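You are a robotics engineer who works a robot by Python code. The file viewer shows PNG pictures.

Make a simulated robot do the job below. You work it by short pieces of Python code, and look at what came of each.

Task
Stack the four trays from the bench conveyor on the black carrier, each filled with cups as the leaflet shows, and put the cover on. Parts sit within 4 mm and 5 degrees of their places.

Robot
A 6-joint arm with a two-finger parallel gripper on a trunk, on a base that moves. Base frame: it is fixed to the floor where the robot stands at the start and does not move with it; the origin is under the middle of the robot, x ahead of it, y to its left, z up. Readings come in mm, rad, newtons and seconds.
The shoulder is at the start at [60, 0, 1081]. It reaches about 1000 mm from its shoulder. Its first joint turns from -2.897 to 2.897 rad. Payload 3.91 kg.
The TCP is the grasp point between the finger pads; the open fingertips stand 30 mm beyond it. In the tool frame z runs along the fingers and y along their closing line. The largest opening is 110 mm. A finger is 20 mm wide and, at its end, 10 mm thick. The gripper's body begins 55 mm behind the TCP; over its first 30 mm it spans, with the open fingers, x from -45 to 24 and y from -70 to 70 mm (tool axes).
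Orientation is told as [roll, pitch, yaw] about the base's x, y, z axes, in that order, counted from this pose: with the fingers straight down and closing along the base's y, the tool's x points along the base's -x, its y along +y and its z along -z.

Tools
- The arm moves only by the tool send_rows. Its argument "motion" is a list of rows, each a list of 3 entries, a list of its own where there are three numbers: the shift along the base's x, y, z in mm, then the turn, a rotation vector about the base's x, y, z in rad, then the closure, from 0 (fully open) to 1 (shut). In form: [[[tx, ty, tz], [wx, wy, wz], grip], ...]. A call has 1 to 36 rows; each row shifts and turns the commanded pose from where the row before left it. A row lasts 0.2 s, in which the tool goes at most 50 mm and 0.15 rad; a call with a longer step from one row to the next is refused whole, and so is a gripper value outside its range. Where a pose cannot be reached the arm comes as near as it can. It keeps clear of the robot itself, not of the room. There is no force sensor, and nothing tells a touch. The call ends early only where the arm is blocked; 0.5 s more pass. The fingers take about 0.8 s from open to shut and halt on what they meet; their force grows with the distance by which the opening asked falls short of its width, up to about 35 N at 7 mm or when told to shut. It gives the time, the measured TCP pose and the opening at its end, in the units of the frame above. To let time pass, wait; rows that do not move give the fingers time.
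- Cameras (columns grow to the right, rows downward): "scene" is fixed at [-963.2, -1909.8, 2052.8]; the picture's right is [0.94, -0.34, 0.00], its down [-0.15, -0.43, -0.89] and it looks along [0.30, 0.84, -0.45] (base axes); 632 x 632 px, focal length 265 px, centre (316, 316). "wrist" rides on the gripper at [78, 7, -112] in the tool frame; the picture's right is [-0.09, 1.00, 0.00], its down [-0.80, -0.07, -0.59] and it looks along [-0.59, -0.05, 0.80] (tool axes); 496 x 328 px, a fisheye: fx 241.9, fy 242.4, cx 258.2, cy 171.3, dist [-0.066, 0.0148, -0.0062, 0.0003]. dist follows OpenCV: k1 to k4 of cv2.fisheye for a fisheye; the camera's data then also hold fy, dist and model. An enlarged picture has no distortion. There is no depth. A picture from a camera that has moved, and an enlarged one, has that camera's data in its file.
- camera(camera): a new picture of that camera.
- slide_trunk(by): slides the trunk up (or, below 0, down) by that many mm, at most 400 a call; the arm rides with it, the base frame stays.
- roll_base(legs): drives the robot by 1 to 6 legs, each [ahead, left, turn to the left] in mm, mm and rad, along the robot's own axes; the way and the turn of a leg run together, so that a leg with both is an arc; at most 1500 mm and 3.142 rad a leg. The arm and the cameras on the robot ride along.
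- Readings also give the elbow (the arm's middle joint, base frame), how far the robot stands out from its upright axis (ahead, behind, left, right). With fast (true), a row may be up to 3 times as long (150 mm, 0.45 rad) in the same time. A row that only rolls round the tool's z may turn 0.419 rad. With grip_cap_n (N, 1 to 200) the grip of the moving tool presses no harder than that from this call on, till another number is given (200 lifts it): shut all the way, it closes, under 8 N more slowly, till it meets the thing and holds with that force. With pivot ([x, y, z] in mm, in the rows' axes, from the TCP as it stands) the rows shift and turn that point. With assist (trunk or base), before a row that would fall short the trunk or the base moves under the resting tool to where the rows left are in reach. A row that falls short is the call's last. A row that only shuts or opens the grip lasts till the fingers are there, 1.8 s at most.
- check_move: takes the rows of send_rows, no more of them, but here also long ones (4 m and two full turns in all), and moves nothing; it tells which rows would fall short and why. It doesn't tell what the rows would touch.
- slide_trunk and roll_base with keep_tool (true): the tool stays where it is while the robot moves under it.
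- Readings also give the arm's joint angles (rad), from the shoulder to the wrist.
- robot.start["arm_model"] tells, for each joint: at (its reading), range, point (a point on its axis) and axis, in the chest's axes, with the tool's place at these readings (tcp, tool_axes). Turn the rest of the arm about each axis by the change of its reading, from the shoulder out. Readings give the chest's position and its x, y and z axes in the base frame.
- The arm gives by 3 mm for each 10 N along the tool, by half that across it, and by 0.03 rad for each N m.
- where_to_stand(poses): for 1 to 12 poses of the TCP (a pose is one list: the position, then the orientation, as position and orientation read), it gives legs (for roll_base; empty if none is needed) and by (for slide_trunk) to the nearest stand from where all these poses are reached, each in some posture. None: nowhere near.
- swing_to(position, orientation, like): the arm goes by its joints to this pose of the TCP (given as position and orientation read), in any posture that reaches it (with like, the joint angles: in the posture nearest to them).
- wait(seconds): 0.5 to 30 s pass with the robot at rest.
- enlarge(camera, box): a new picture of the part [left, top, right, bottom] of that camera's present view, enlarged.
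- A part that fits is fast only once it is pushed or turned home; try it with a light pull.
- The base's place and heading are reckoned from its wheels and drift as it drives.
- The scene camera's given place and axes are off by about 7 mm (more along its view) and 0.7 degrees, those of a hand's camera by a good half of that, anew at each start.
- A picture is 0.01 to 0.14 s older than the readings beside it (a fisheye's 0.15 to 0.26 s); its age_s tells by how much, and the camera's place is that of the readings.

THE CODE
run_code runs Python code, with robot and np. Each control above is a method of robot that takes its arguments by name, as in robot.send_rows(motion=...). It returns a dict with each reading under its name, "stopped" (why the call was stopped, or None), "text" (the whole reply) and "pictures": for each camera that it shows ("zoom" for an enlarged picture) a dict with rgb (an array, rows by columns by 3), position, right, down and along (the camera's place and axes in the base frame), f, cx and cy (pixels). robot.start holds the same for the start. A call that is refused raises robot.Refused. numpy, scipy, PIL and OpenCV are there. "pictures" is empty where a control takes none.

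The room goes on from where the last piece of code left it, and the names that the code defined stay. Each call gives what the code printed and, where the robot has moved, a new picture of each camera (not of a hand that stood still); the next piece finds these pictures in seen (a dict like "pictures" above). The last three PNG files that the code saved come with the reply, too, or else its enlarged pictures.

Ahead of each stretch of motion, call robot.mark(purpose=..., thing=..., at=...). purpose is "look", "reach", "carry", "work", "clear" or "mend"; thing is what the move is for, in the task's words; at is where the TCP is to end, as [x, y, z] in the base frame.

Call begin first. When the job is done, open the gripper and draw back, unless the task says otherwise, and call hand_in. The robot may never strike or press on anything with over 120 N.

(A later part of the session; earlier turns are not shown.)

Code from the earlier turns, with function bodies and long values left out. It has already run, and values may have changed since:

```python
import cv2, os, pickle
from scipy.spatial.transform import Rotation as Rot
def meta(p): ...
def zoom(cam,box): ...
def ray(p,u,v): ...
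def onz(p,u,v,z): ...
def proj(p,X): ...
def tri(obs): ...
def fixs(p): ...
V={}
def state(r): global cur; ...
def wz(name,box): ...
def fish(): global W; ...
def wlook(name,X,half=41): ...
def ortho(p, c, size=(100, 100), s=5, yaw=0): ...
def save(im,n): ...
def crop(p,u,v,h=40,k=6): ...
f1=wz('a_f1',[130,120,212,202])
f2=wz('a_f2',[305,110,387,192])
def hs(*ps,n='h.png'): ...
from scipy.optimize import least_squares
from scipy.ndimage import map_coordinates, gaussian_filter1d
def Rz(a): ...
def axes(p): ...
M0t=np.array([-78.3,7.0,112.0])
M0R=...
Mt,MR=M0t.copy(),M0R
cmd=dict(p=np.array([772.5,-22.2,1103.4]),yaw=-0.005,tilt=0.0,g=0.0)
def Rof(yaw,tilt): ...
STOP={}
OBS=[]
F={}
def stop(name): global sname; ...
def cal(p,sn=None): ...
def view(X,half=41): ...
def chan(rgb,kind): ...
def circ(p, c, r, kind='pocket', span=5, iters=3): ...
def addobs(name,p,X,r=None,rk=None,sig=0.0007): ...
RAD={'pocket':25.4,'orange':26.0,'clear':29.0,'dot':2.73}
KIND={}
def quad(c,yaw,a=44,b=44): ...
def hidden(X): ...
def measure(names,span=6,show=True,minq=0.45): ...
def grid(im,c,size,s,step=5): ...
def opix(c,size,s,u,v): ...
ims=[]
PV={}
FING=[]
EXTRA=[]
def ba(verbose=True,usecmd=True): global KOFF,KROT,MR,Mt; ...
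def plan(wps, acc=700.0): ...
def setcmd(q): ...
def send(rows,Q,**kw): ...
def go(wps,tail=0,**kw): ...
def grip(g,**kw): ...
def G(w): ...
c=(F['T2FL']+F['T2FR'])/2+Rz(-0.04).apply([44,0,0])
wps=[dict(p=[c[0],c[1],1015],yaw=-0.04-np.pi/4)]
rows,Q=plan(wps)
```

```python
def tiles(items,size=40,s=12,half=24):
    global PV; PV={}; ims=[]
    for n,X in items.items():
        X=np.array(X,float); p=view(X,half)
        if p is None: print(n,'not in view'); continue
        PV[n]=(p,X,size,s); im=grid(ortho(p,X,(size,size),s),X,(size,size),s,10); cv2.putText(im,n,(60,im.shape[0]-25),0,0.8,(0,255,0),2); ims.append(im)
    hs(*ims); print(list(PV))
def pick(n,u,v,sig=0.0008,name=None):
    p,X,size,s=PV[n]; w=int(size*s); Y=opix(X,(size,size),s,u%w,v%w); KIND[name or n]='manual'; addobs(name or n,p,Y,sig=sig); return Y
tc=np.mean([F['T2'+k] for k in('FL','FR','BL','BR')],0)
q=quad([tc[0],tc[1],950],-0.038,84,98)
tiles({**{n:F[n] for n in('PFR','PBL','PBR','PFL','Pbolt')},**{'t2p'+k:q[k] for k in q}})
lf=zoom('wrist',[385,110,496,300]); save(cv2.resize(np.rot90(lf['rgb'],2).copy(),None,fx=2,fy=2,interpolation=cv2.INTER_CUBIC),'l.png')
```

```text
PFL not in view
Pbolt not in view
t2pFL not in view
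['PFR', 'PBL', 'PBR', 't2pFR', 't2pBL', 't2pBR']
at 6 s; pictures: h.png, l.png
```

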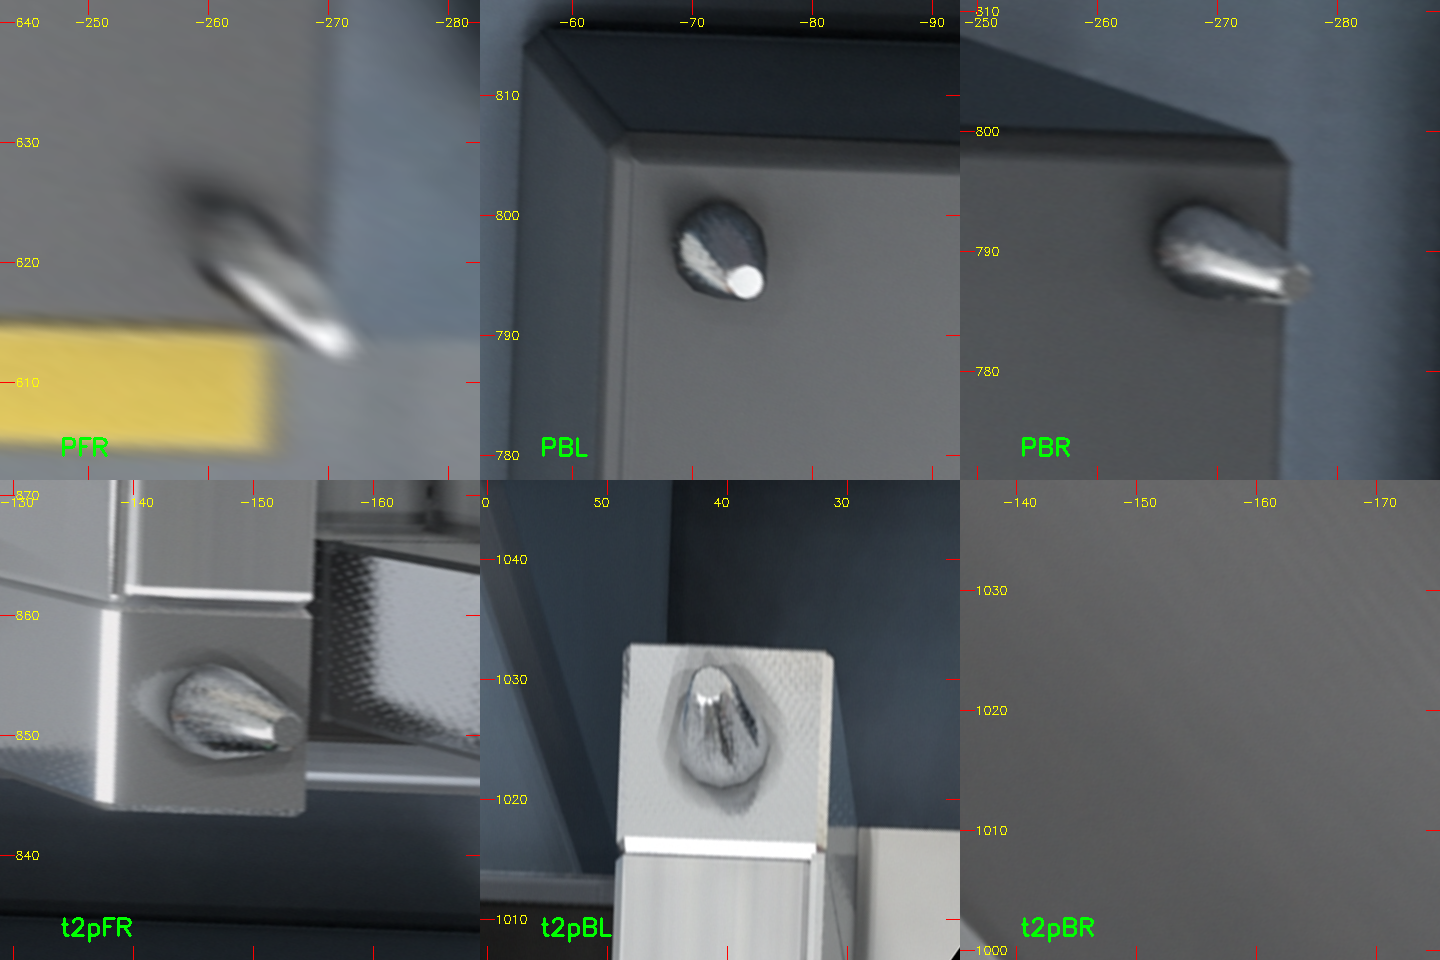

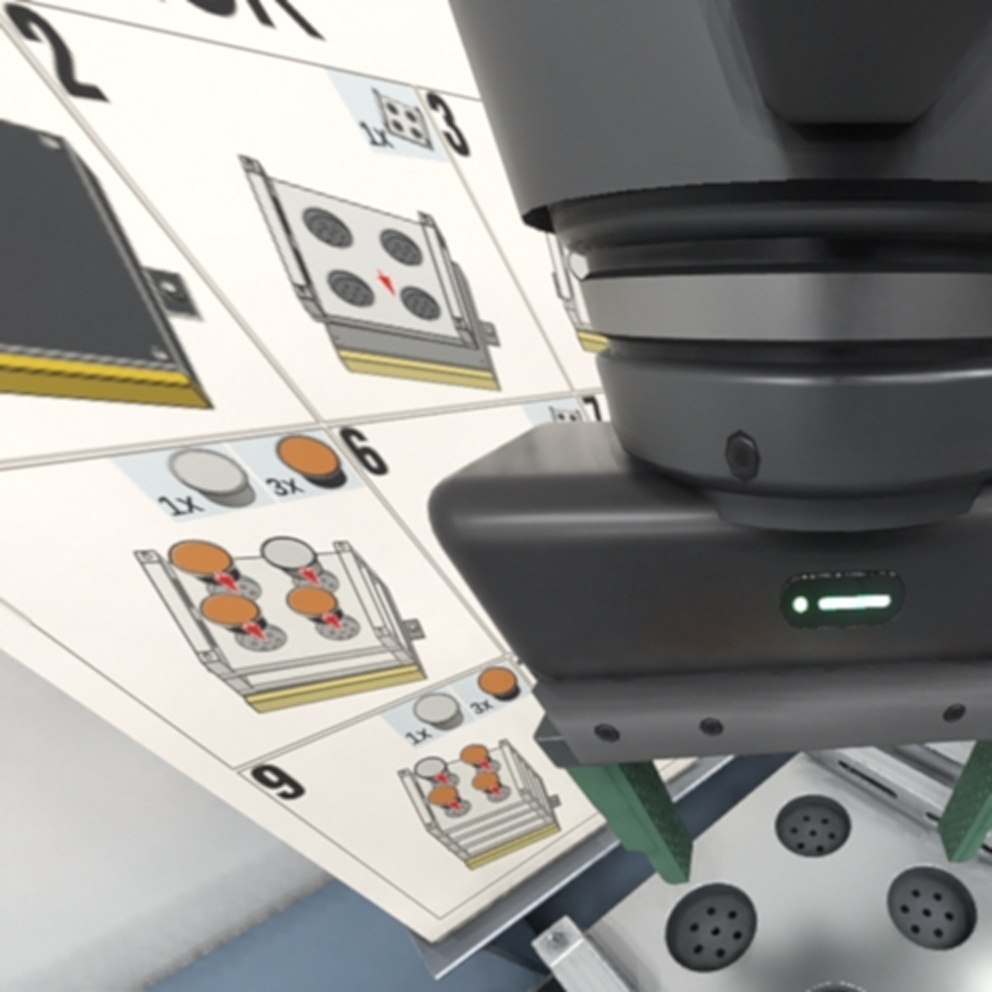

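```python
print(pick('PFR',232,236,0.0015),pick('PBL',240,245),pick('PBR',237,250))
A=pick('t2pFR',213,231);B=pick('t2pBL',245,266)
# the two tray pins are level and symmetric about the pocket centre
EXTRA.append(lambda g,fi: np.r_[((g('t2pFR')+g('t2pBL'))/2-np.mean([g('T2'+k) for k in('FL','FR','BL','BR')],0))[:2]/0.2,(g('t2pFR')[2]-g('t2pBL')[2])/0.2])
sd=ba()
def pose4(P):
    P={k:np.array(v) for k,v in P.items()}; S=dict(FL=(-1,1),FR=(-1,-1),BL=(1,1),BR=(1,-1)); c=np.mean(list(P.values()),0)
    ex=(P['BL']+P['BR']-P['FL']-P['FR'])/2; ey=(P['FL']+P['BL']-P['FR']-P['BR'])/2
    return c,round((np.arctan2(ex[1],ex[0])+np.arctan2(-ey[0],ey[1]))/2,4),round(np.linalg.norm(ex),2),round(np.linalg.norm(ey),2)
K4=('FL','FR','BL','BR')
print('tray',pose4({k:F['T2'+k] for k in K4})); print('carrier',pose4({k:F['P'+k] for k in K4}),sd['PBL'])
print(F['t2pFR'],F['t2pBL'],np.linalg.norm(F['t2pFR']-F['t2pBL']),np.linalg.norm(F['PFR']-F['PBL']),sd['t2pBL'])
for k in F:
    if KIND[k]=='orange': print(k,F[k],sd.get(k))
```

```text
[ 622.2 -262.   879. ] [797.5 -72.3 879. ] [ 790.1 -268.3  879. ]
mount [-4.2  2.4  1.6  5.7  1.6  5.2] sd [0.5 0.4 0.7 1.  1.8 3.2] cmd off [-0.2  0.4 -0.1  0.5  1.2 -0.4] rad {'orange': np.float64(26.41), 'pocket': np.float64(25.1)} rms 0.28 0.96 0.42
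  a [ 772.3  -21.8 1103.3] -cmd [-0.2  0.4 -0.1] [-0.3  1.   0.3] sd [0.5 0.5 0.5]
  b [ 943.9  -55.6 1014.8] -cmd [-0.2  0.6 -0.2] [ 1.6  2.3 -1.5] sd [0.5 0.5 0.5]
tray (array([938.9, -54.1, 924.6]), np.float64(-0.0361), np.float64(87.02), np.float64(86.99))
carrier (array([ 709.8, -167. ,  879.7]), np.float64(-0.0351), np.float64(168.73), np.float64(195.87)) [0.6 0.6 1.3]
[ 851.4 -148.9  947.5] [1026.3   40.6  947.4] 257.9176070443069 258.7187538996893 [1.2 0.8 1.2]
L1 [661.3  30.4 886. ] None
L2 [675.6 120.7 884.2] [1.  1.1 1.4]
L3 [712.1 244.3 884.2] [1.2 1.4 1.4]
L4 [694.8 324.5 884.2] [1.5 1.8 1.4]
L5 [791.8 242.8 884.2] [1.2 1.3 1.4]
L6 [768.6 324.3 884.2] [1.5 1.7 1.4]
R1 [ 656.  -388.5  884.2] [1.4 1.8 1.4]
R2 [ 755.7 -387.9  884.2] [1.2 1.6 1.4]
R3 [ 740.9 -458.4  884.2] [1.5 2.  1.4]
R4 [ 648.8 -536.5  884.3] [1.9 2.4 1.4]
R5 [ 654.2 -633.4  884.3] [2.3 3.3 1.4]
R6 [ 734.  -626.2  884.3] [2.  2.7 1.4]
at 6 s; pictures: none, as the robot has not moved
```

```python
p=cal(V['a_p2'])
top=onz(p,130,82,924.6); o,d=ray(p,130,55); 
# the front face is upright: find the height at which its lower edge lies under the top edge
n=Rz(-0.036).apply([1,0,0]); t=((top-o)@n)/(d@n); print('front top',top,'bottom',o+t*d)
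save(cv2.resize(V['a_p2']['rgb'][:200],None,fx=3,fy=3,interpolation=cv2.INTER_CUBIC),'e.png')
tc,ty,_,_=pose4({k:F['T2'+k] for k in K4})
tg=np.array([tc[0],tc[1],945.8])-KOFF
robot.mark(purpose='reach',thing='first tray',at=tg.round().tolist())
go([dict(p=[tg[0],tg[1],972],yaw=ty-np.pi/4,g=G(95),v=120,b=12),dict(p=tg,v=60)])
grip(1.0)
```

```text
front top [846.6 -33.7 924.6] bottom [846.6 -33.9 911.1]
n 5 t 7.1 pos [936.5 -55.1 947.7] err [-2.6 -0.5  1.8] rpy [-0.003, 0.002, -0.818] w 95.0 q [-0.412, 0.902, 0.0, 1.227, 0.002, 1.014, 1.225] trunk [-496.0, 44.0] 
n 1 t 8.3 pos [936.9 -54.9 948.1] err [-2.2 -0.3  2.2] rpy [-0.003, 0.002, -0.818] w 73.3 q [-0.412, 0.902, 0.0, 1.225, 0.002, 1.014, 1.225] trunk [-496.0, 44.0]
at 8 s; pictures: scene, wrist, e.png
```

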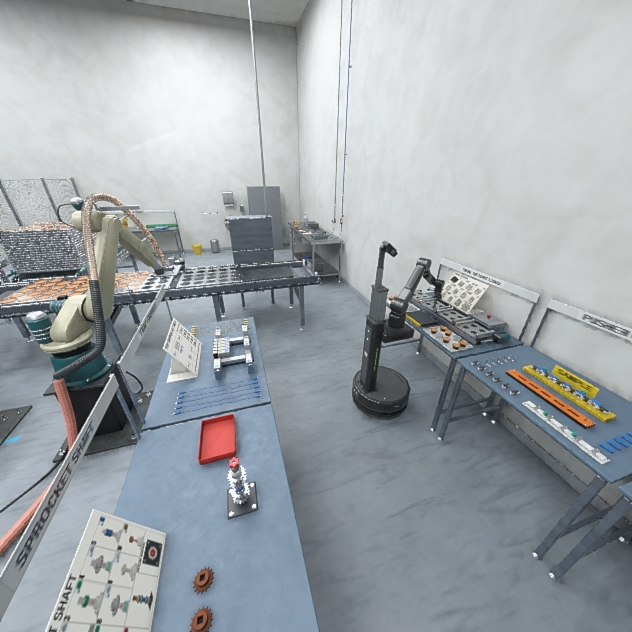

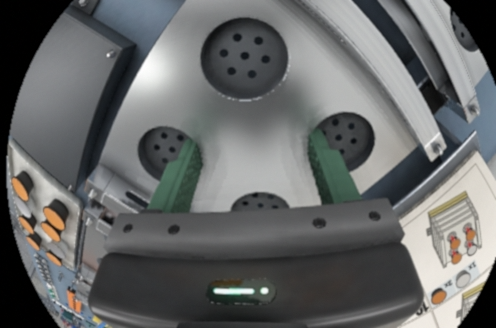

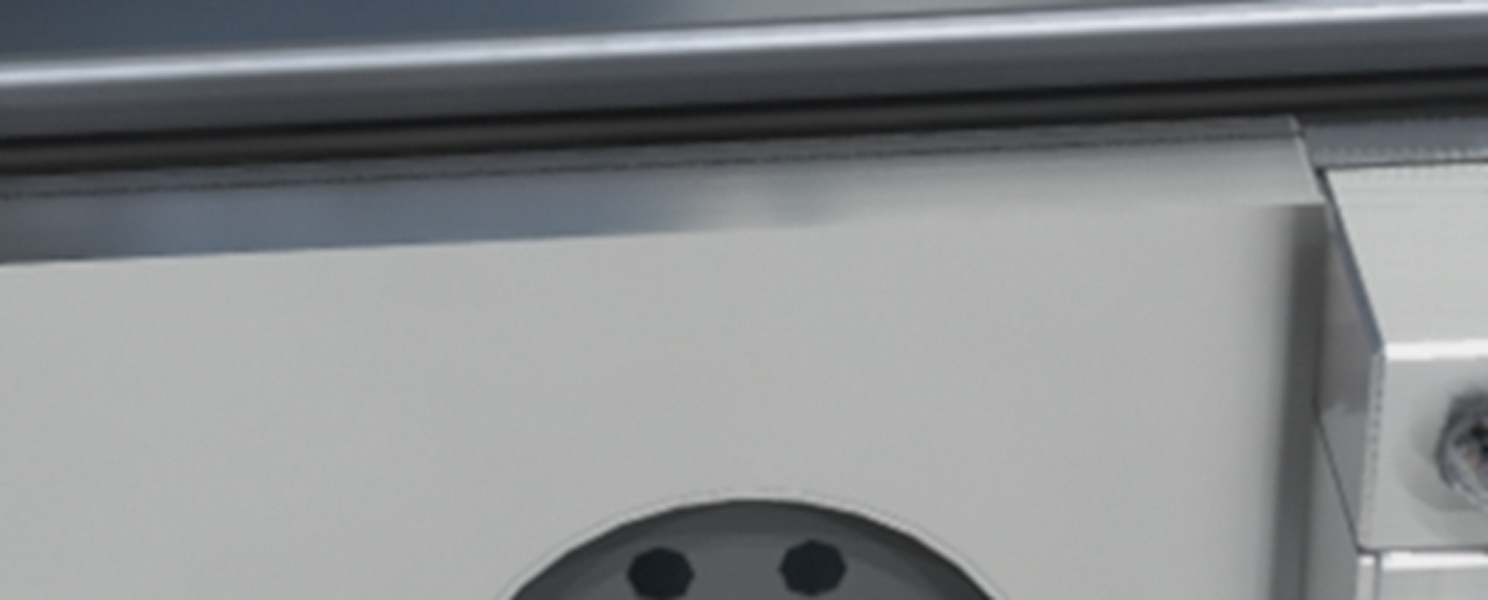

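```python
stop('c')
def inhand(spec,show=True):
    # spec: name -> (point in hand axes, radius, kind); fits circles in the hand's own frame
    s=STOP[sname]; out={}; ims=[]
    for n,(Xh,r,k) in spec.items():
        Xw=s['p']+s['R'].apply(Xh); dist=np.linalg.norm(np.array(Xh)-Mt)
        p=view(Xw,max(20,min(70,242*(r+9)/dist)))
        ph=dict(p); A=MR.as_matrix(); ph.update(position=Mt.copy(),right=A[:,0],down=A[:,1],along=A[:,2])
        c=circ(ph,Xh,r,k,5); im=p['rgb'].copy()
        if c is None: print(n,'no fit'); continue
        X=Mt+(c[0]-Mt)*r/c[1]; out[n]=dict(X=X,Xp=c[0],q=c[2],ph=ph)
        th=np.linspace(0,6.283,40)
        for a in proj(ph,c[0]+c[1]*np.c_[np.cos(th),np.sin(th),0*th]): cv2.circle(im,(int(round(a[0])),int(round(a[1]))),2,(0,255,0),-1)
        ims.append(im)
        with np.printoptions(precision=2): print(n,'on plane',c[0],'by size',X,'q %.2f rms %.2f'%c[2:])
    if show: hs(*ims)
    return out
def trayhand(z=-22.5):
    o=inhand({'near':([-61.5,0,z],RAD['pocket'],'pocket'),'yp':([0,61.5,z],RAD['pocket'],'pocket'),'ym':([0,-61.5,z],RAD['pocket'],'pocket')})
    nom={'near':np.array([-61.52,0,0]),'yp':np.array([0,61.52,0]),'ym':np.array([0,-61.52,0])}
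    dots={}
    for n in o:
        ph=o[n]['ph']; d=circ(ph,o[n]['X']-[0,0,11],2.7,'dot',1.5)
        if d is not None and d[2]>0.75: dots[n]=d[0]
    u=lambda X:(X-Mt)/np.linalg.norm(X-Mt)
    def res(x):
        R=Rot.from_rotvec(x[3:]/1e3); r=[]
        for n in o:
            P=x[:3]+R.apply(nom[n]); r+=list((u(P)-u(o[n]['X']))/(0.0004 if o[n]['q']>0.75 else 0.001)); r.append((np.linalg.norm(P-Mt)-np.linalg.norm(o[n]['X']-Mt))/0.8)
            if n in dots: r+=list((u(x[:3]+R.apply(nom[n]-[0,0,10.95]))-u(dots[n]))/0.0004)
        return np.r_[r,x[3:5]/30]
    s=least_squares(res,[0,0,z,0,0,0],loss='soft_l1')
    with np.printoptions(precision=2): print('tray in hand',s.x,'dots',list(dots),'rms',res(s.x).std().round(2),'sd',np.sqrt(np.diag(np.linalg.inv(s.jac.T@s.jac))))
    return s.x
th1=trayhand()
measure(['R1','R2','R3','T1BR'],show=False)
```

```text
c cmd [939.1 -54.6 945.9] read-cmd [-2.2 -0.3  2.2] cam-cmd [-0.4  0.5  1.2] mrad [-0.6  3.6  3.5] [1.  3.7 3.7] w 73.3
near on plane [-60.38   0.21 -22.5 ] by size [-60.48   0.25 -21.91] q 0.88 rms 0.14
yp on plane [  0.86  61.26 -22.5 ] by size [  0.87  61.27 -22.53] q 0.63 rms 0.05
ym on plane [  0.12 -61.11 -22.5 ] by size [  0.86 -61.75 -23.73] q 0.58 rms 0.04
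tray in hand [  1.    -0.03 -23.05   2.5   17.05  -3.89] dots ['near', 'yp', 'ym'] rms 0.66 sd [0.06 0.05 0.12 1.51 4.51 0.76]
R1 [ 657.4 -386.5  884.2] d [1.4 2.  0. ] r 26.43 q 0.51 rms 0.19 
R2 [ 756.4 -387.3  884.2] d [0.7 0.6 0. ] r 26.24 q 1.00 rms 0.06 
R3 [ 741.8 -457.6  884.2] d [1.  0.8 0. ] r 26.30 q 0.97 rms 0.10
at 8 s; pictures: h.png
```

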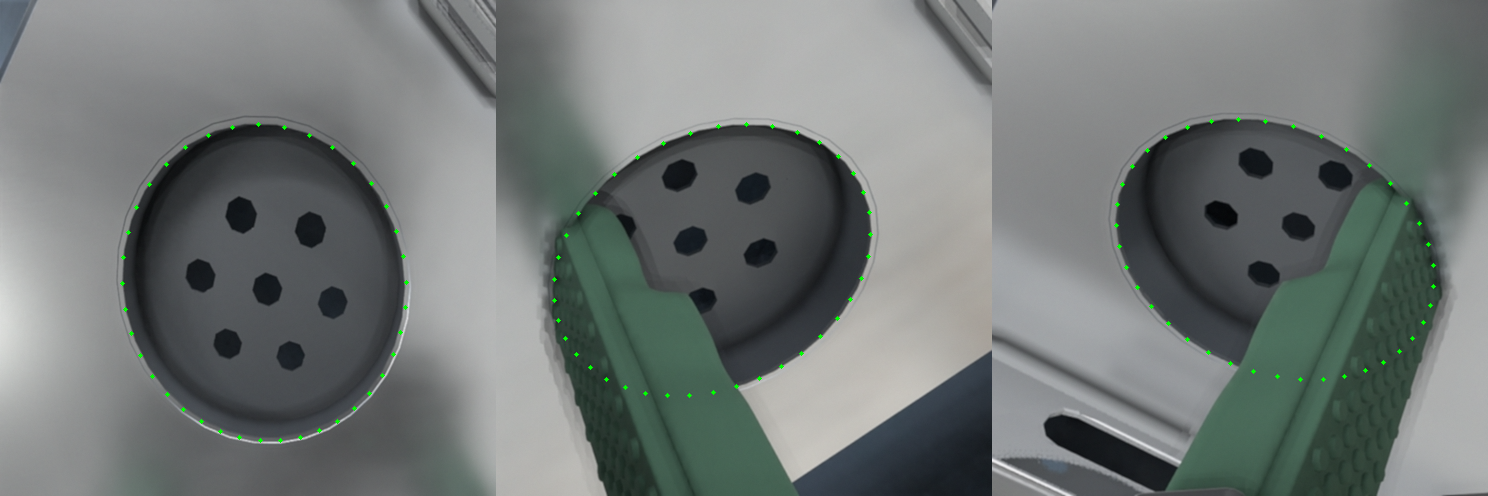

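```python
robot.mark(purpose='carry',thing='first tray',at=[709,-166,917])
go([dict(p=cmd['p']+[0,0,52],v=110)])
stop('d')
th2=trayhand(-23)
```

```text
n 4 t 9.5 pos [936.1 -53.1 999.2] err [-3.   1.5  1.3] rpy [-0.003, 0.002, -0.818] w 73.3 q [-0.415, 0.829, 0.0, 1.196, 0.002, 1.119, 1.227] trunk [-496.0, 44.0] 
d cmd [939.1 -54.6 997.9] read-cmd [-3.   1.5  1.3] cam-cmd [-3.2  1.  -0.4] mrad [-0.6  3.6  3.5] [-0.9  4.5  4.6] w 73.3
near on plane [-60.3    0.18 -23.  ] by size [-60.48   0.25 -21.91] q 0.88 rms 0.14
yp on plane [  1.16  61.46 -23.  ] by size [  0.89  61.29 -22.55] q 0.62 rms 0.04
ym on plane [  0.41 -61.39 -23.  ] by size [  0.89 -61.8  -23.8 ] q 0.58 rms 0.04
tray in hand [  0.96  -0.05 -23.03   2.83  20.2   -4.34] dots ['near', 'yp', 'ym'] rms 0.62 sd [0.06 0.05 0.11 1.53 4.51 0.78]
at 10 s; pictures: scene, wrist, h.png
```

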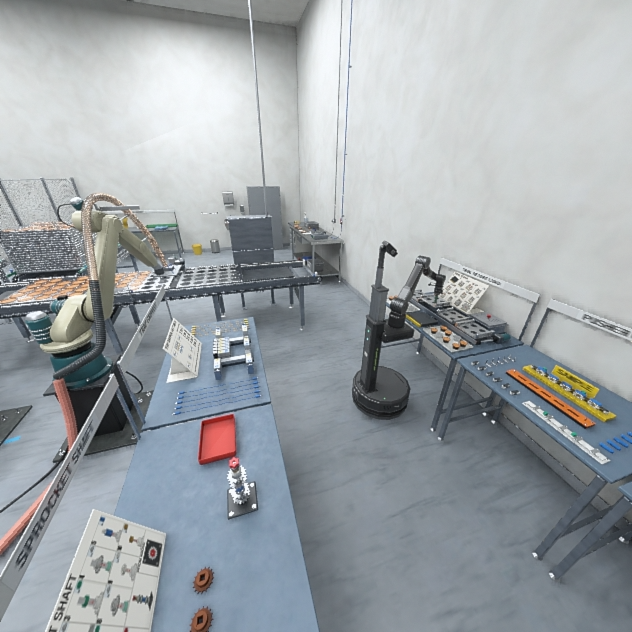

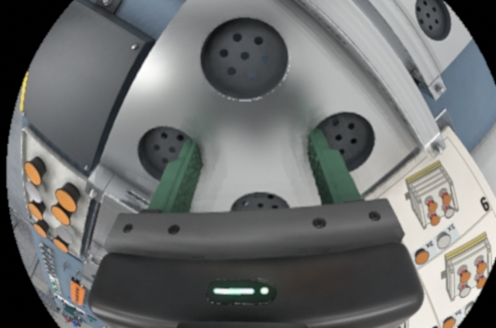

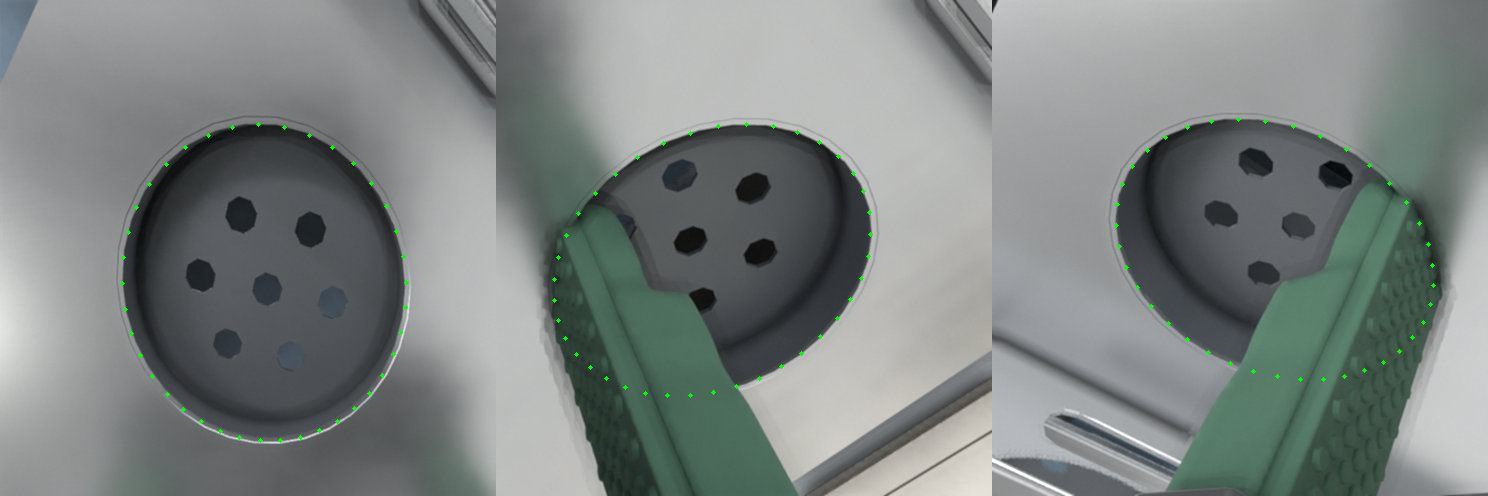

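```python
measure(['R1','R2','R3','R4','R5','R6','T1BR','T1FR'],show=False)
tiles({n:F[n] for n in('PFR','PBL','PBR')})
```

```text
R1 [ 652.8 -393.2  884.2] d [-3.2 -4.7  0. ] r 26.53 q 0.97 rms 0.07 
R2 [ 753.4 -393.   884.2] d [-2.3 -5.1  0. ] r 26.54 q 1.00 rms 0.05 
R3 [ 738.6 -464.2  884.2] d [-2.3 -5.7  0. ] r 26.58 q 1.00 rms 0.08 
R4 [ 645.6 -542.6  884.3] d [-3.2 -6.1  0. ] r 26.60 q 0.97 rms 0.12 
R5 [ 651.2 -640.8  884.3] d [-3.1 -7.4  0. ] r 26.71 q 0.81 rms 0.17 
R6 [ 731.7 -633.8  884.3] d [-2.3 -7.6  0. ] r 26.67 q 0.84 rms 0.16 
T1BR [990.  143.9 924.5] d [0.6 1.6 0. ] r 25.53 q 1.00 rms 0.05 
['PFR', 'PBL', 'PBR']
at 10 s; pictures: h.png
```

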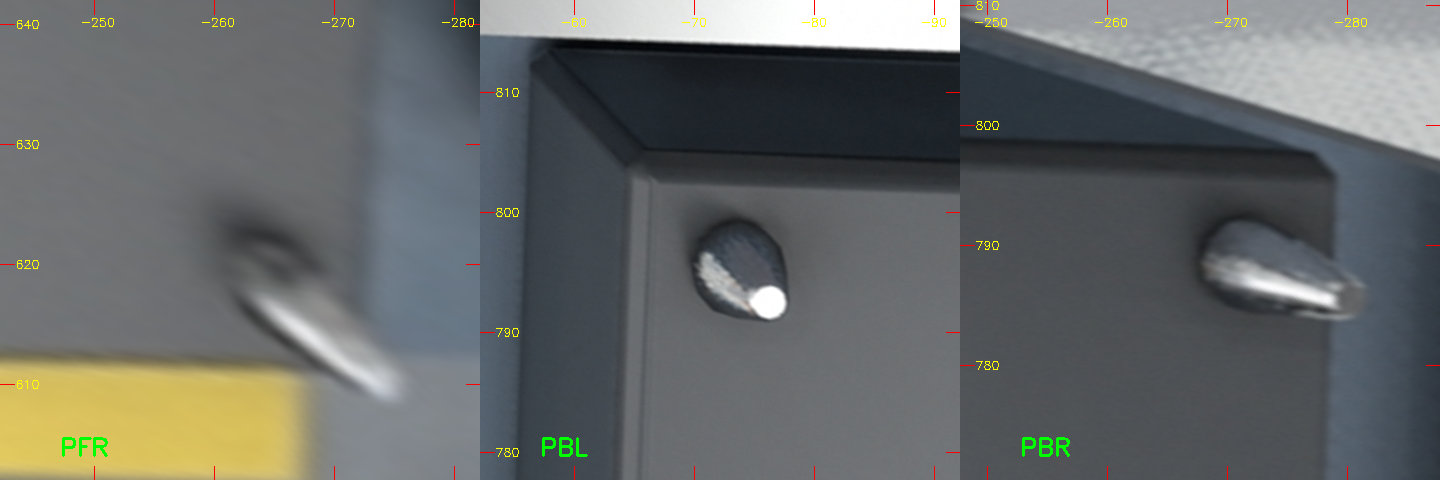

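```python
pick('PFR',266,270,0.0015);pick('PBL',259,264);pick('PBR',285,265)
import inspect
sd=ba()
print('carrier',pose4({k:F['P'+k] for k in K4}),sd['PBL'])
print('tray',pose4({k:F['T2'+k] for k in K4}))
s=STOP['c']; print('tray at grasp by hand pose',s['p']+s['R'].apply(th1[:3]))
for k in('R1','R2','L2','CL1'): print(k,F[k])
```

```text
mount [-4.2  2.6  1.6  5.   1.4  4.6] sd [0.5 0.4 0.7 0.9 1.5 3.1] cmd off [-1.1  0.5  0.3  0.2  2.3  1.4] rad {'orange': np.float64(26.38), 'pocket': np.float64(25.11)} rms 0.28 0.97 0.41
  a [ 772.1  -21.9 1103.7] -cmd [-0.4  0.3  0.3] [-0.3  0.9  0.4] sd [0.5 0.5 0.5]
  b [ 943.7  -55.8 1015.4] -cmd [-0.4  0.4  0.4] [ 2.3  2.  -1.1] sd [0.4 0.4 0.4]
  c [937.4 -54.5 948. ] -cmd [-1.6  0.1  2. ] [-0.4  4.   3.3] sd [0.4 0.5 0.5]
  d [936.7 -53.1 996.3] -cmd [-2.3  1.4 -1.6] [-0.5  4.   4. ] sd [0.4 0.4 0.4]
carrier (array([ 709.6, -167.1,  880.4]), np.float64(-0.0359), np.float64(168.59), np.float64(195.79)) [0.6 0.5 1.1]
tray (array([938.7, -54.3, 925.2]), np.float64(-0.0363), np.float64(87.05), np.float64(87.02))
tray at grasp by hand pose [938.  -55.2 924.9]
R1 [ 655.6 -388.7  884.8]
R2 [ 755.4 -388.2  884.7]
L2 [675.6 120.5 884.7]
CL1 [752.9  48.6 886. ]
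at 10 s; pictures: none, as the robot has not moved
```

```python
CC,CY,_,_=pose4({k:F['P'+k] for k in K4})
def traygoal(th,level):
    yaw=CY-np.pi/4-th[5]/1e3
    p=CC+[0,0,14+37*level]-Rz(yaw).apply(th[:3]); return p,yaw
gp,gy=traygoal(th2,0); print(gp,gy)
go([dict(p=[gp[0]+5,gp[1]+2,1000],yaw=gy,v=200,b=50),dict(p=gp+[0,0,15],v=110)])
stop('e')
```

```text
[ 708.9 -166.4  917.4] -0.8169551574005097
n 10 t 12.0 pos [ 707.2 -168.   932.2] err [-1.7 -1.6 -0.2] rpy [-0.003, 0.002, -0.818] w 73.3 q [-0.375, 0.562, 0.0, 2.028, 0.002, 0.557, 1.187] trunk [-496.0, 44.0] 
e cmd [ 708.9 -166.4  932.4] read-cmd [-1.7 -1.6 -0.2] cam-cmd [-1.5 -0.5  2. ] mrad [-0.6  3.6 -1. ] [-0.5  4.9 -0.5] w 73.3
at 12 s; pictures: scene, wrist
```

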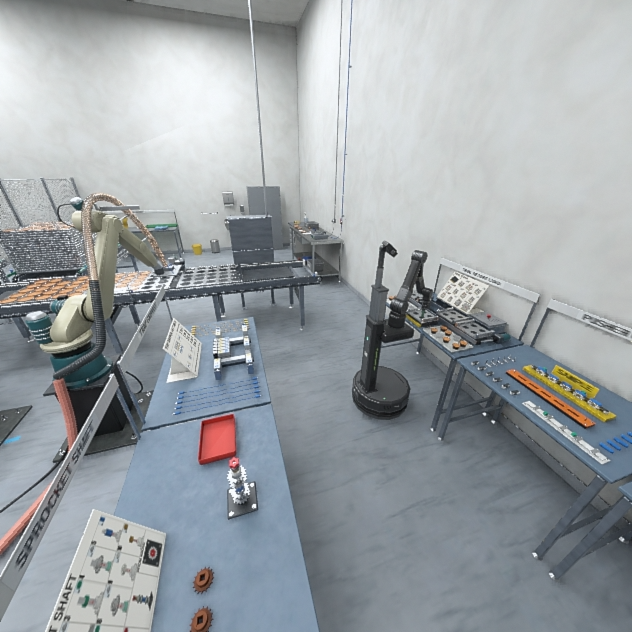

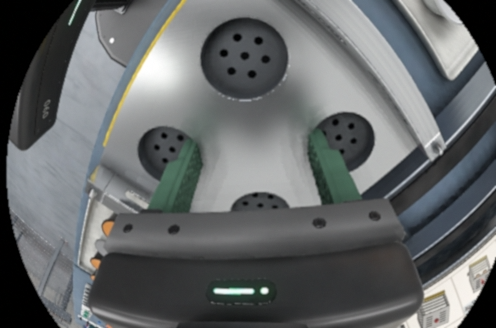

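```python
measure(['R1','R4','R5','T1FL','T1FR'],show=False,minq=0.4)
def sview(X,half=12):
    p0=fixs(robot.start['pictures']['scene']); u,v=proj(p0,X)[0]
    return fixs(zoom('scene',[round(u)-half,round(v)-half,round(u)+half,round(v)+half]))
sv=sview(CC+[0,0,20],20)
y1=view(CC+[-95,60,0],50); y2=view(CC+[-95,-60,0],40)
c0=np.array([615,-165,CC[2]])
save(np.hstack([grid(ortho(y1,c0+[0,50,0],(60,100),8),c0+[0,50,0],(60,100),8,10),grid(ortho(y2,c0+[0,-50,0],(60,100),8),c0+[0,-50,0],(60,100),8,10)]),'y.png')
pa=cal(V['a_car'])
save(grid(ortho(pa,c0,(60,220),7),c0,(60,220),7,10),'ya.png')
save(sv['rgb'],'s.png')
```

```text
Traceback (most recent call last):
  File "code26", line 9, in <module>
    save(np.hstack([grid(ortho(y1,c0+[0,50,0],(60,100),8),c0+[0,50,0],(60,100),8,10),grid(ortho(y2,c0+[0,-50,0],(60,100),8),c0+[0,-50,0],(60,100),8,10)]),'y.png')
                         ~~~~~^^^^^^^^^^^^^^^^^^^^^^^^^^^
  File "code11", line 15, in ortho
    uv=proj(p,np.stack([X.ravel(),Y.ravel(),np.full(X.size,c[2])],1)).astype(np.float32)
       ~~~~^^^^^^^^^^^^^^^^^^^^^^^^^^^^^^^^^^^^^^^^^^^^^^^^^^^^^^^^^^
  File "code3", line 19, in proj
    X=np.atleast_2d(np.array(X,float))-p['position']
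                                       ~^^^^^^^^^^^^
TypeError: 'NoneType' object is not subscriptable
at 12 s; pictures: 118_zoom.png, 119_zoom.png
```

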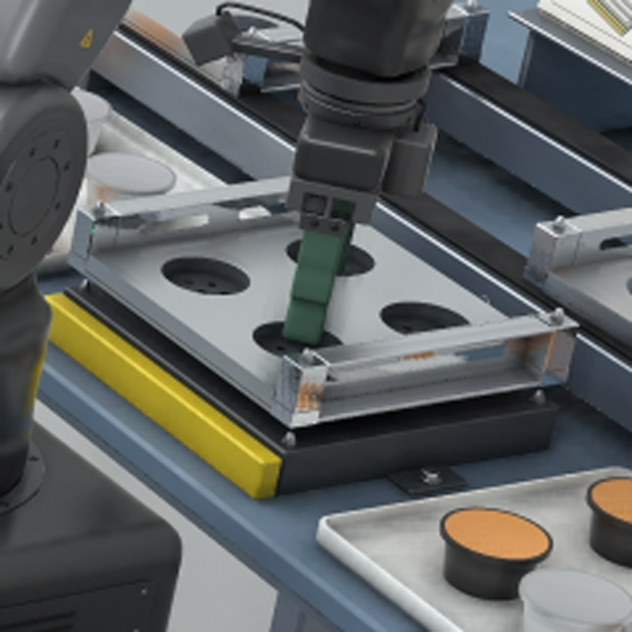

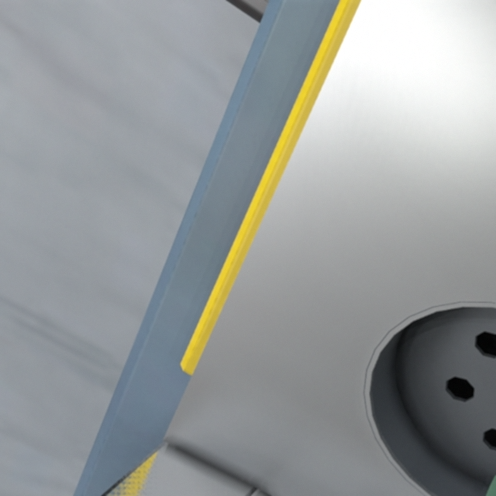

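```python
s=STOP['e']; zb=s['p'][2]-23-14; print('tray bottom',zb)
for n,(a,b) in dict(FR=((290,437),(308,352)),BR=((540,397),(557,315)),FL=((83,287),(100,208))).items():
    A=onz(sv,*a,CC[2]+4);B=onz(sv,*b,zb+37+4); d=B-A; print(n,A,B,'across view',d@sv['right'],'along',d@np.cross([0,0,1],sv['right']))
pa=cal(V['a_car'])
c0=np.array([613,-205,CC[2]])
save(np.vstack([grid(ortho(p,c0,(40,130),10),c0,(40,130),10,10) for p in(cal(y2),pa)]),'y.png')
R=[view(np.array([656,-388,884]),25),view([649,-537,884],25)]
save(np.hstack([p['rgb'] for p in R if p is not None]),'r.png')
```

```text
tray bottom 896.2979454822934
FR [ 616.7 -268.8  884.4] [ 619.5 -266.2  937.3] across view 1.5412469572333323 along 3.339248545908342
BR [ 783.3 -279.   884.4] [ 782.8 -277.8  937.3] across view -1.1052631128455688 along 0.9856506467136865
FL [622.4 -73.1 884.4] [624.8 -72.9 937.3] across view 1.9848147155959786 along 0.9919653139673972
at 12 s; pictures: y.png, r.png
```

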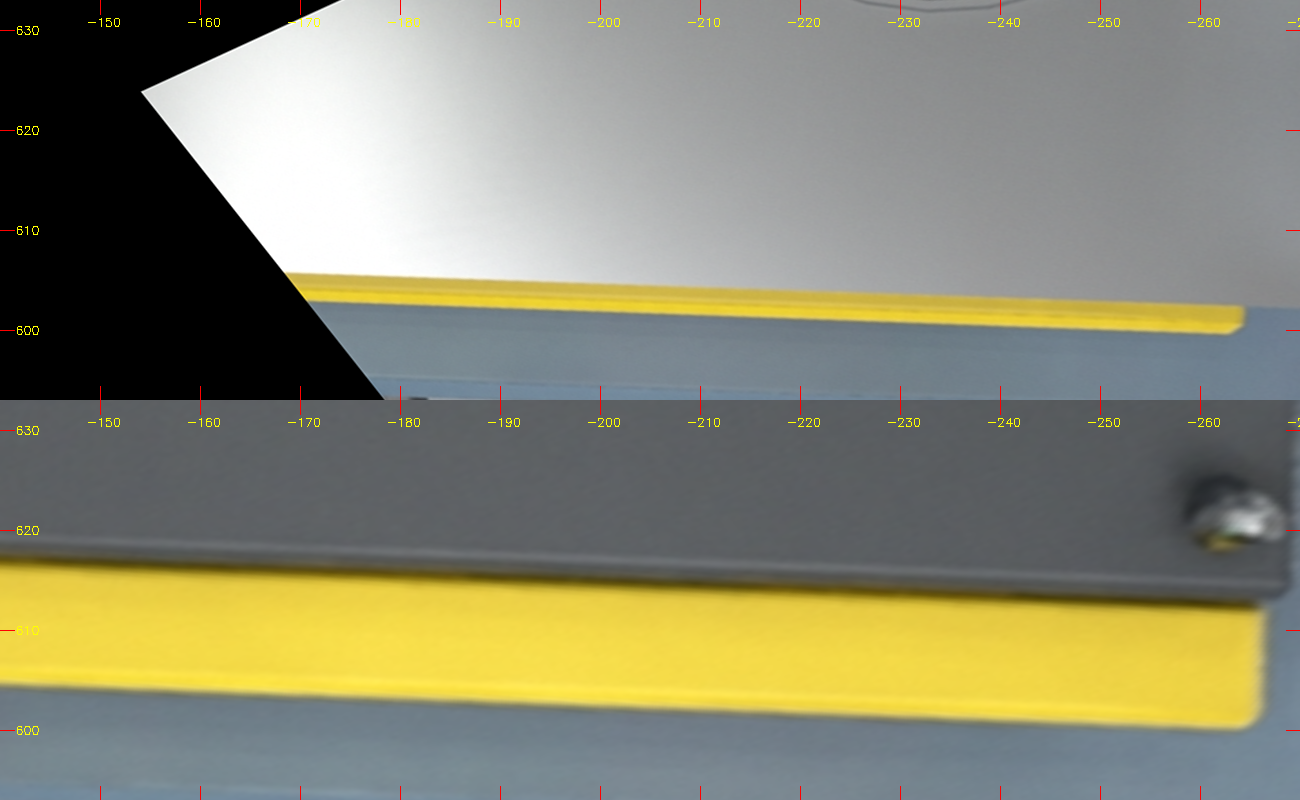

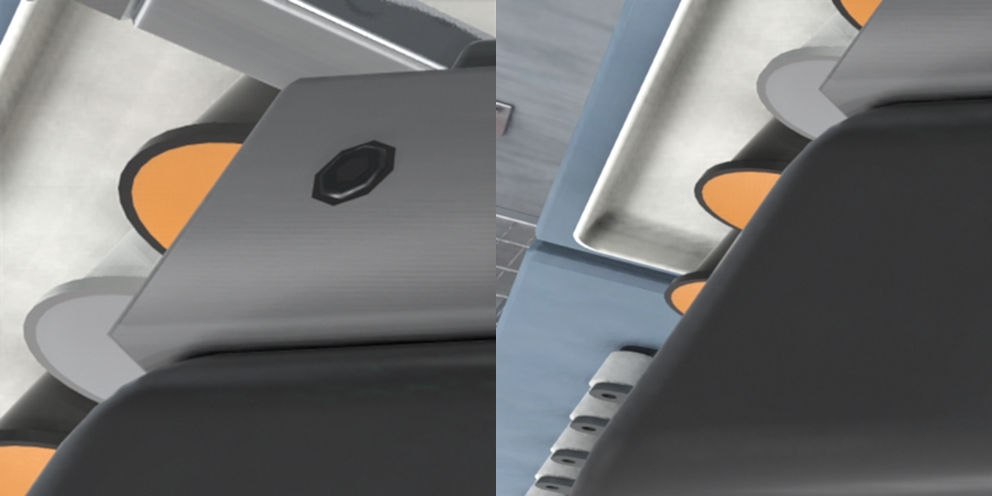

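```python
p0=cmd['p']+[1.3,1.5,0]
go([dict(p=[p0[0],p0[1],926],v=40,b=3),dict(p=[p0[0],p0[1],915.5],v=25)])
stop('f')
th3=trayhand(-23)
sv=sview(CC+[0,0,20],20); save(sv['rgb'],'s.png')
```

```text
n 4 t 13.0 pos [ 708.  -167.   916.8] err [-2.2 -2.1  1.3] rpy [-0.003, 0.0, -0.818] w 73.3 q [-0.38, 0.609, 0.0, 2.033, -0.005, 0.503, 1.197] trunk [-496.0, 44.0] 
f cmd [ 710.2 -164.9  915.5] read-cmd [-2.2 -2.1  1.3] cam-cmd [-0.3 -2.9  1.8] mrad [-2.1  2.2 -1. ] [-1.2  2.  -1.3] w 73.3
near on plane [-60.29   0.22 -23.  ] by size [-60.47   0.29 -21.91] q 0.87 rms 0.13
yp on plane [  1.15  61.45 -23.  ] by size [  1.04  61.38 -22.82] q 0.62 rms 0.04
ym on plane [  0.39 -61.42 -23.  ] by size [  0.92 -61.88 -23.89] q 0.58 rms 0.04
tray in hand [  1.02  -0.02 -23.08   1.47  17.17  -4.57] dots ['near', 'yp', 'ym'] rms 0.63 sd [0.06 0.05 0.12 1.49 4.51 0.75]
at 13 s; pictures: scene, wrist, h.png, s.png
```

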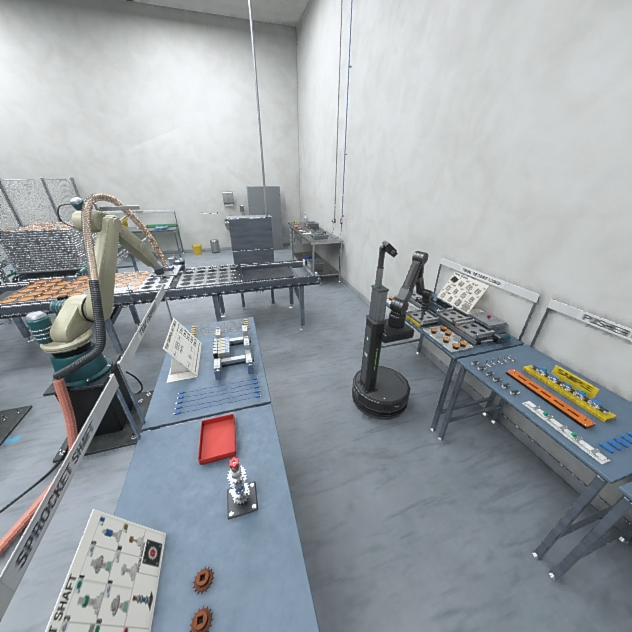

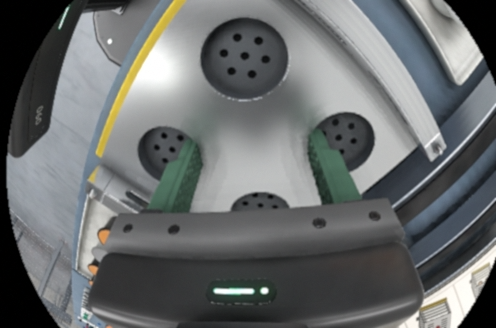

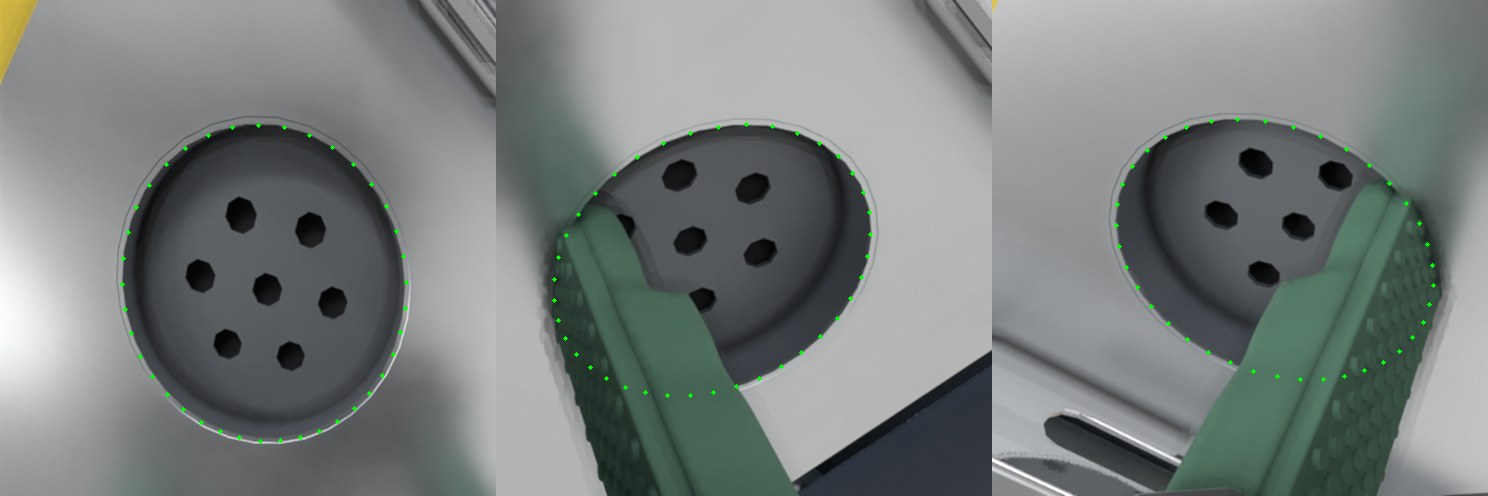

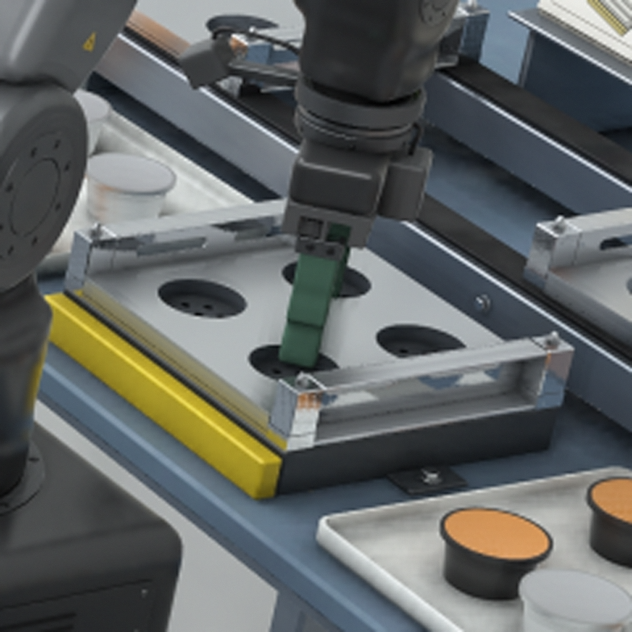

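```python
def chain(*parts):
    # parts: lists of waypoints, or a number for a grip-only row
    keep=dict(cmd); rows=[]; Q=None
    for pt in parts:
        if isinstance(pt,(int,float)):
            rows.append([[0,0,0],[0,0,0],float(pt)]); cmd['g']=float(pt); Q=[np.r_[cmd['p'],cmd['yaw'],cmd['tilt'],cmd['g']]]
        else:
            r_,Q=plan(pt); rows+=r_; setcmd(Q[-1])
    cmd.update(keep); return rows,Q
def do(*parts,**kw):
    rows,Q=chain(*parts); return send(rows,Q,**kw)
# cups that only the first view showed: carry them through the calibration
pa=cal(V['a_cups']); zc=F['L2'][2]
c=circ(pa,onz(pa,35,283,zc),26.3,'orange',5); addobs('L1',pa,c[0],c[1],'orange',0.001); F['L1']=c[0]; print(c)
F['CL1']=onz(pa,48,381,zc); F['CL2']=onz(pa,123,394,zc); print(F['CL1'],F['CL2'])
robot.mark(purpose='clear',thing='first tray',at=[710,-165,975])
grip(G(92))
robot.mark(purpose='reach',thing='orange cup',at=[round(F['L1'][0]),round(F['L1'][1]),901])
p0=cmd['p']
do([dict(p=[p0[0],p0[1],990],v=150,b=25),dict(p=[F['L1'][0],F['L1'][1],990],g=G(76),v=220,b=35),dict(p=[F['L1'][0],F['L1'][1],945],v=120)])
stop('g')
```

```text
(array([655.9,  35.4, 884.7]), np.float64(26.458257501714964), np.float64(0.825), np.float64(0.12349091484311071))
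[748.3  54.3 884.7] [772.6 153.4 884.7]
n 1 t 13.8 pos [ 709.7 -164.8  915.2] err [-0.5  0.1 -0.3] rpy [-0.003, -0.001, -0.817] w 92.2 q [-0.382, 0.613, 0.0, 2.032, -0.003, 0.499, 1.199] trunk [-496.0, 44.0] 
n 10 t 16.7 pos [653.5  35.7 944.8] err [-2.4  0.3 -0.2] rpy [-0.004, 0.002, -0.818] w 76.6 q [-0.923, 0.593, 0.0, 1.892, 0.009, 0.658, 1.731] trunk [-496.0, 44.0] 
g cmd [655.9  35.4 945. ] read-cmd [-2.4  0.3 -0.2] cam-cmd [-1.2  0.4 -0.4] mrad [-1.3  4.3 -1. ] [ 2.5  4.4 -1. ] w 76.6
at 17 s; pictures: scene, wrist
```

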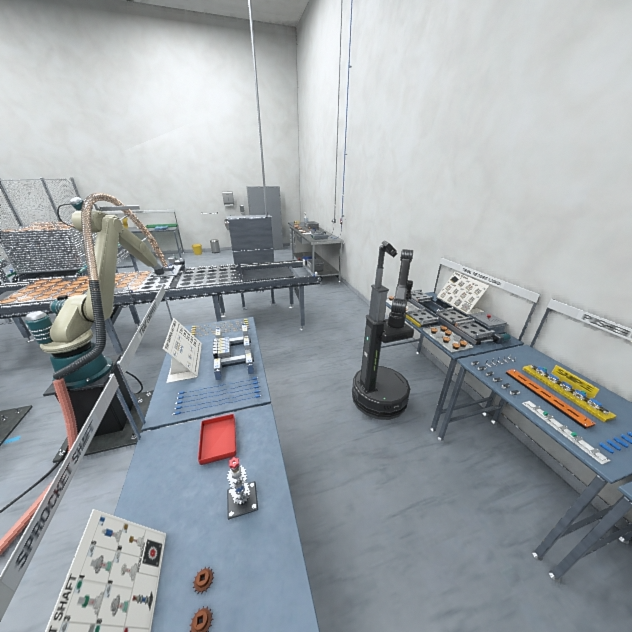

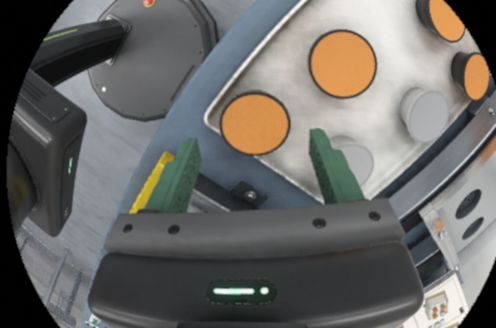

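```python
_circ=circ
def circ(p,c,r,kind='pocket',span=5,iters=3):
    if kind!='clear': return _circ(p,c,r,kind,span,iters)
    # clear cups: score a foil circle and its rim circle by gradient strength, either sign
    I=cv2.GaussianBlur(p['rgb'].astype(np.float32).mean(2),(0,0),1.0); th=np.linspace(0,2*np.pi,120,endpoint=False); U=np.c_[np.cos(th),np.sin(th),0*th]
    def gr(cc,rr):
        a=proj(p,cc+U*(rr-0.3));b=proj(p,cc+U*(rr+0.3))
        return abs(map_coordinates(I,a.T[::-1],order=1,mode='nearest')-map_coordinates(I,b.T[::-1],order=1,mode='nearest'))
    def sc(cc,k): return np.sqrt(np.minimum(gr(cc,r*k),12)).mean()+np.sqrt(np.minimum(gr(cc,r*k*RIMK),12)).mean()
    c=np.array(c,float); best=(sc(c,1),c,1.0)
    for st,sp,ks in((0.5,span,[0]),(0.2,0.6,[-0.015,-0.0075,0,0.0075,0.015]),(0.07,0.21,[-0.004,0,0.004])):
        c0,k0=best[1],best[2]
        for dx in np.arange(-sp,sp+1e-6,st):
            for dy in np.arange(-sp,sp+1e-6,st):
                for dk in ks:
                    cc=c0+[dx,dy,0]; s_=sc(cc,k0+dk)
                    if s_>best[0]: best=(s_,cc,k0+dk)
    return best[1],r*best[2],float((gr(best[1],r*best[2])>2.5).mean())*0.74,0.0
p=view(F['L1'],50); c=circ(p,F['L1'],26.3,'orange'); o=_circ(p,c[0],29.3,'pocket',1.5); print(c,o); RIMK=o[1]/c[1]; RAD['clear']=RAD['orange']
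save(grid(ortho(p,c[0],(90,90),9),c[0],(90,90),9,10),'o.png'); pL1=p
measure(['L1','L2','L3','L5','L6','CL1','CL2','T1FL','T1FR','T1BL'],span=5,minq=0.4)
tiles({'Pbolt':F['Pbolt']})
```

```text
(array([654.7,  35.9, 884.7]), np.float64(26.221283414277643), np.float64(1.0), np.float64(0.033995116582661085)) (array([654.6,  35.9, 884.7]), np.float64(28.604062552379116), np.float64(0.8), np.float64(0.0504406491918431))
L1 [654.6  35.9 884.7] d [-1.3  0.5  0. ] r 26.17 q 1.00 rms 0.03 
L2 [673.9 120.2 884.7] d [-1.6 -0.3  0. ] r 26.22 q 1.00 rms 0.04 
L5 [789.2 241.6 884.7] d [-2.5 -0.8  0. ] r 26.36 q 1.00 rms 0.09 
CL1 [749.1  55.6 884.7] d [0.8 1.3 0. ] r 26.09 q 0.52 rms 0.00 
CL2 [774.4 154.9 884.7] d [1.8 1.5 0. ] r 26.18 q 0.55 rms 0.00 
T1FR [912.1 147.4 919. ] d [-1.2  3.7  0. ] r 26.04 q 1.00 rms 0.07 
['Pbolt']
at 17 s; pictures: o.png, m.png, h.png
```

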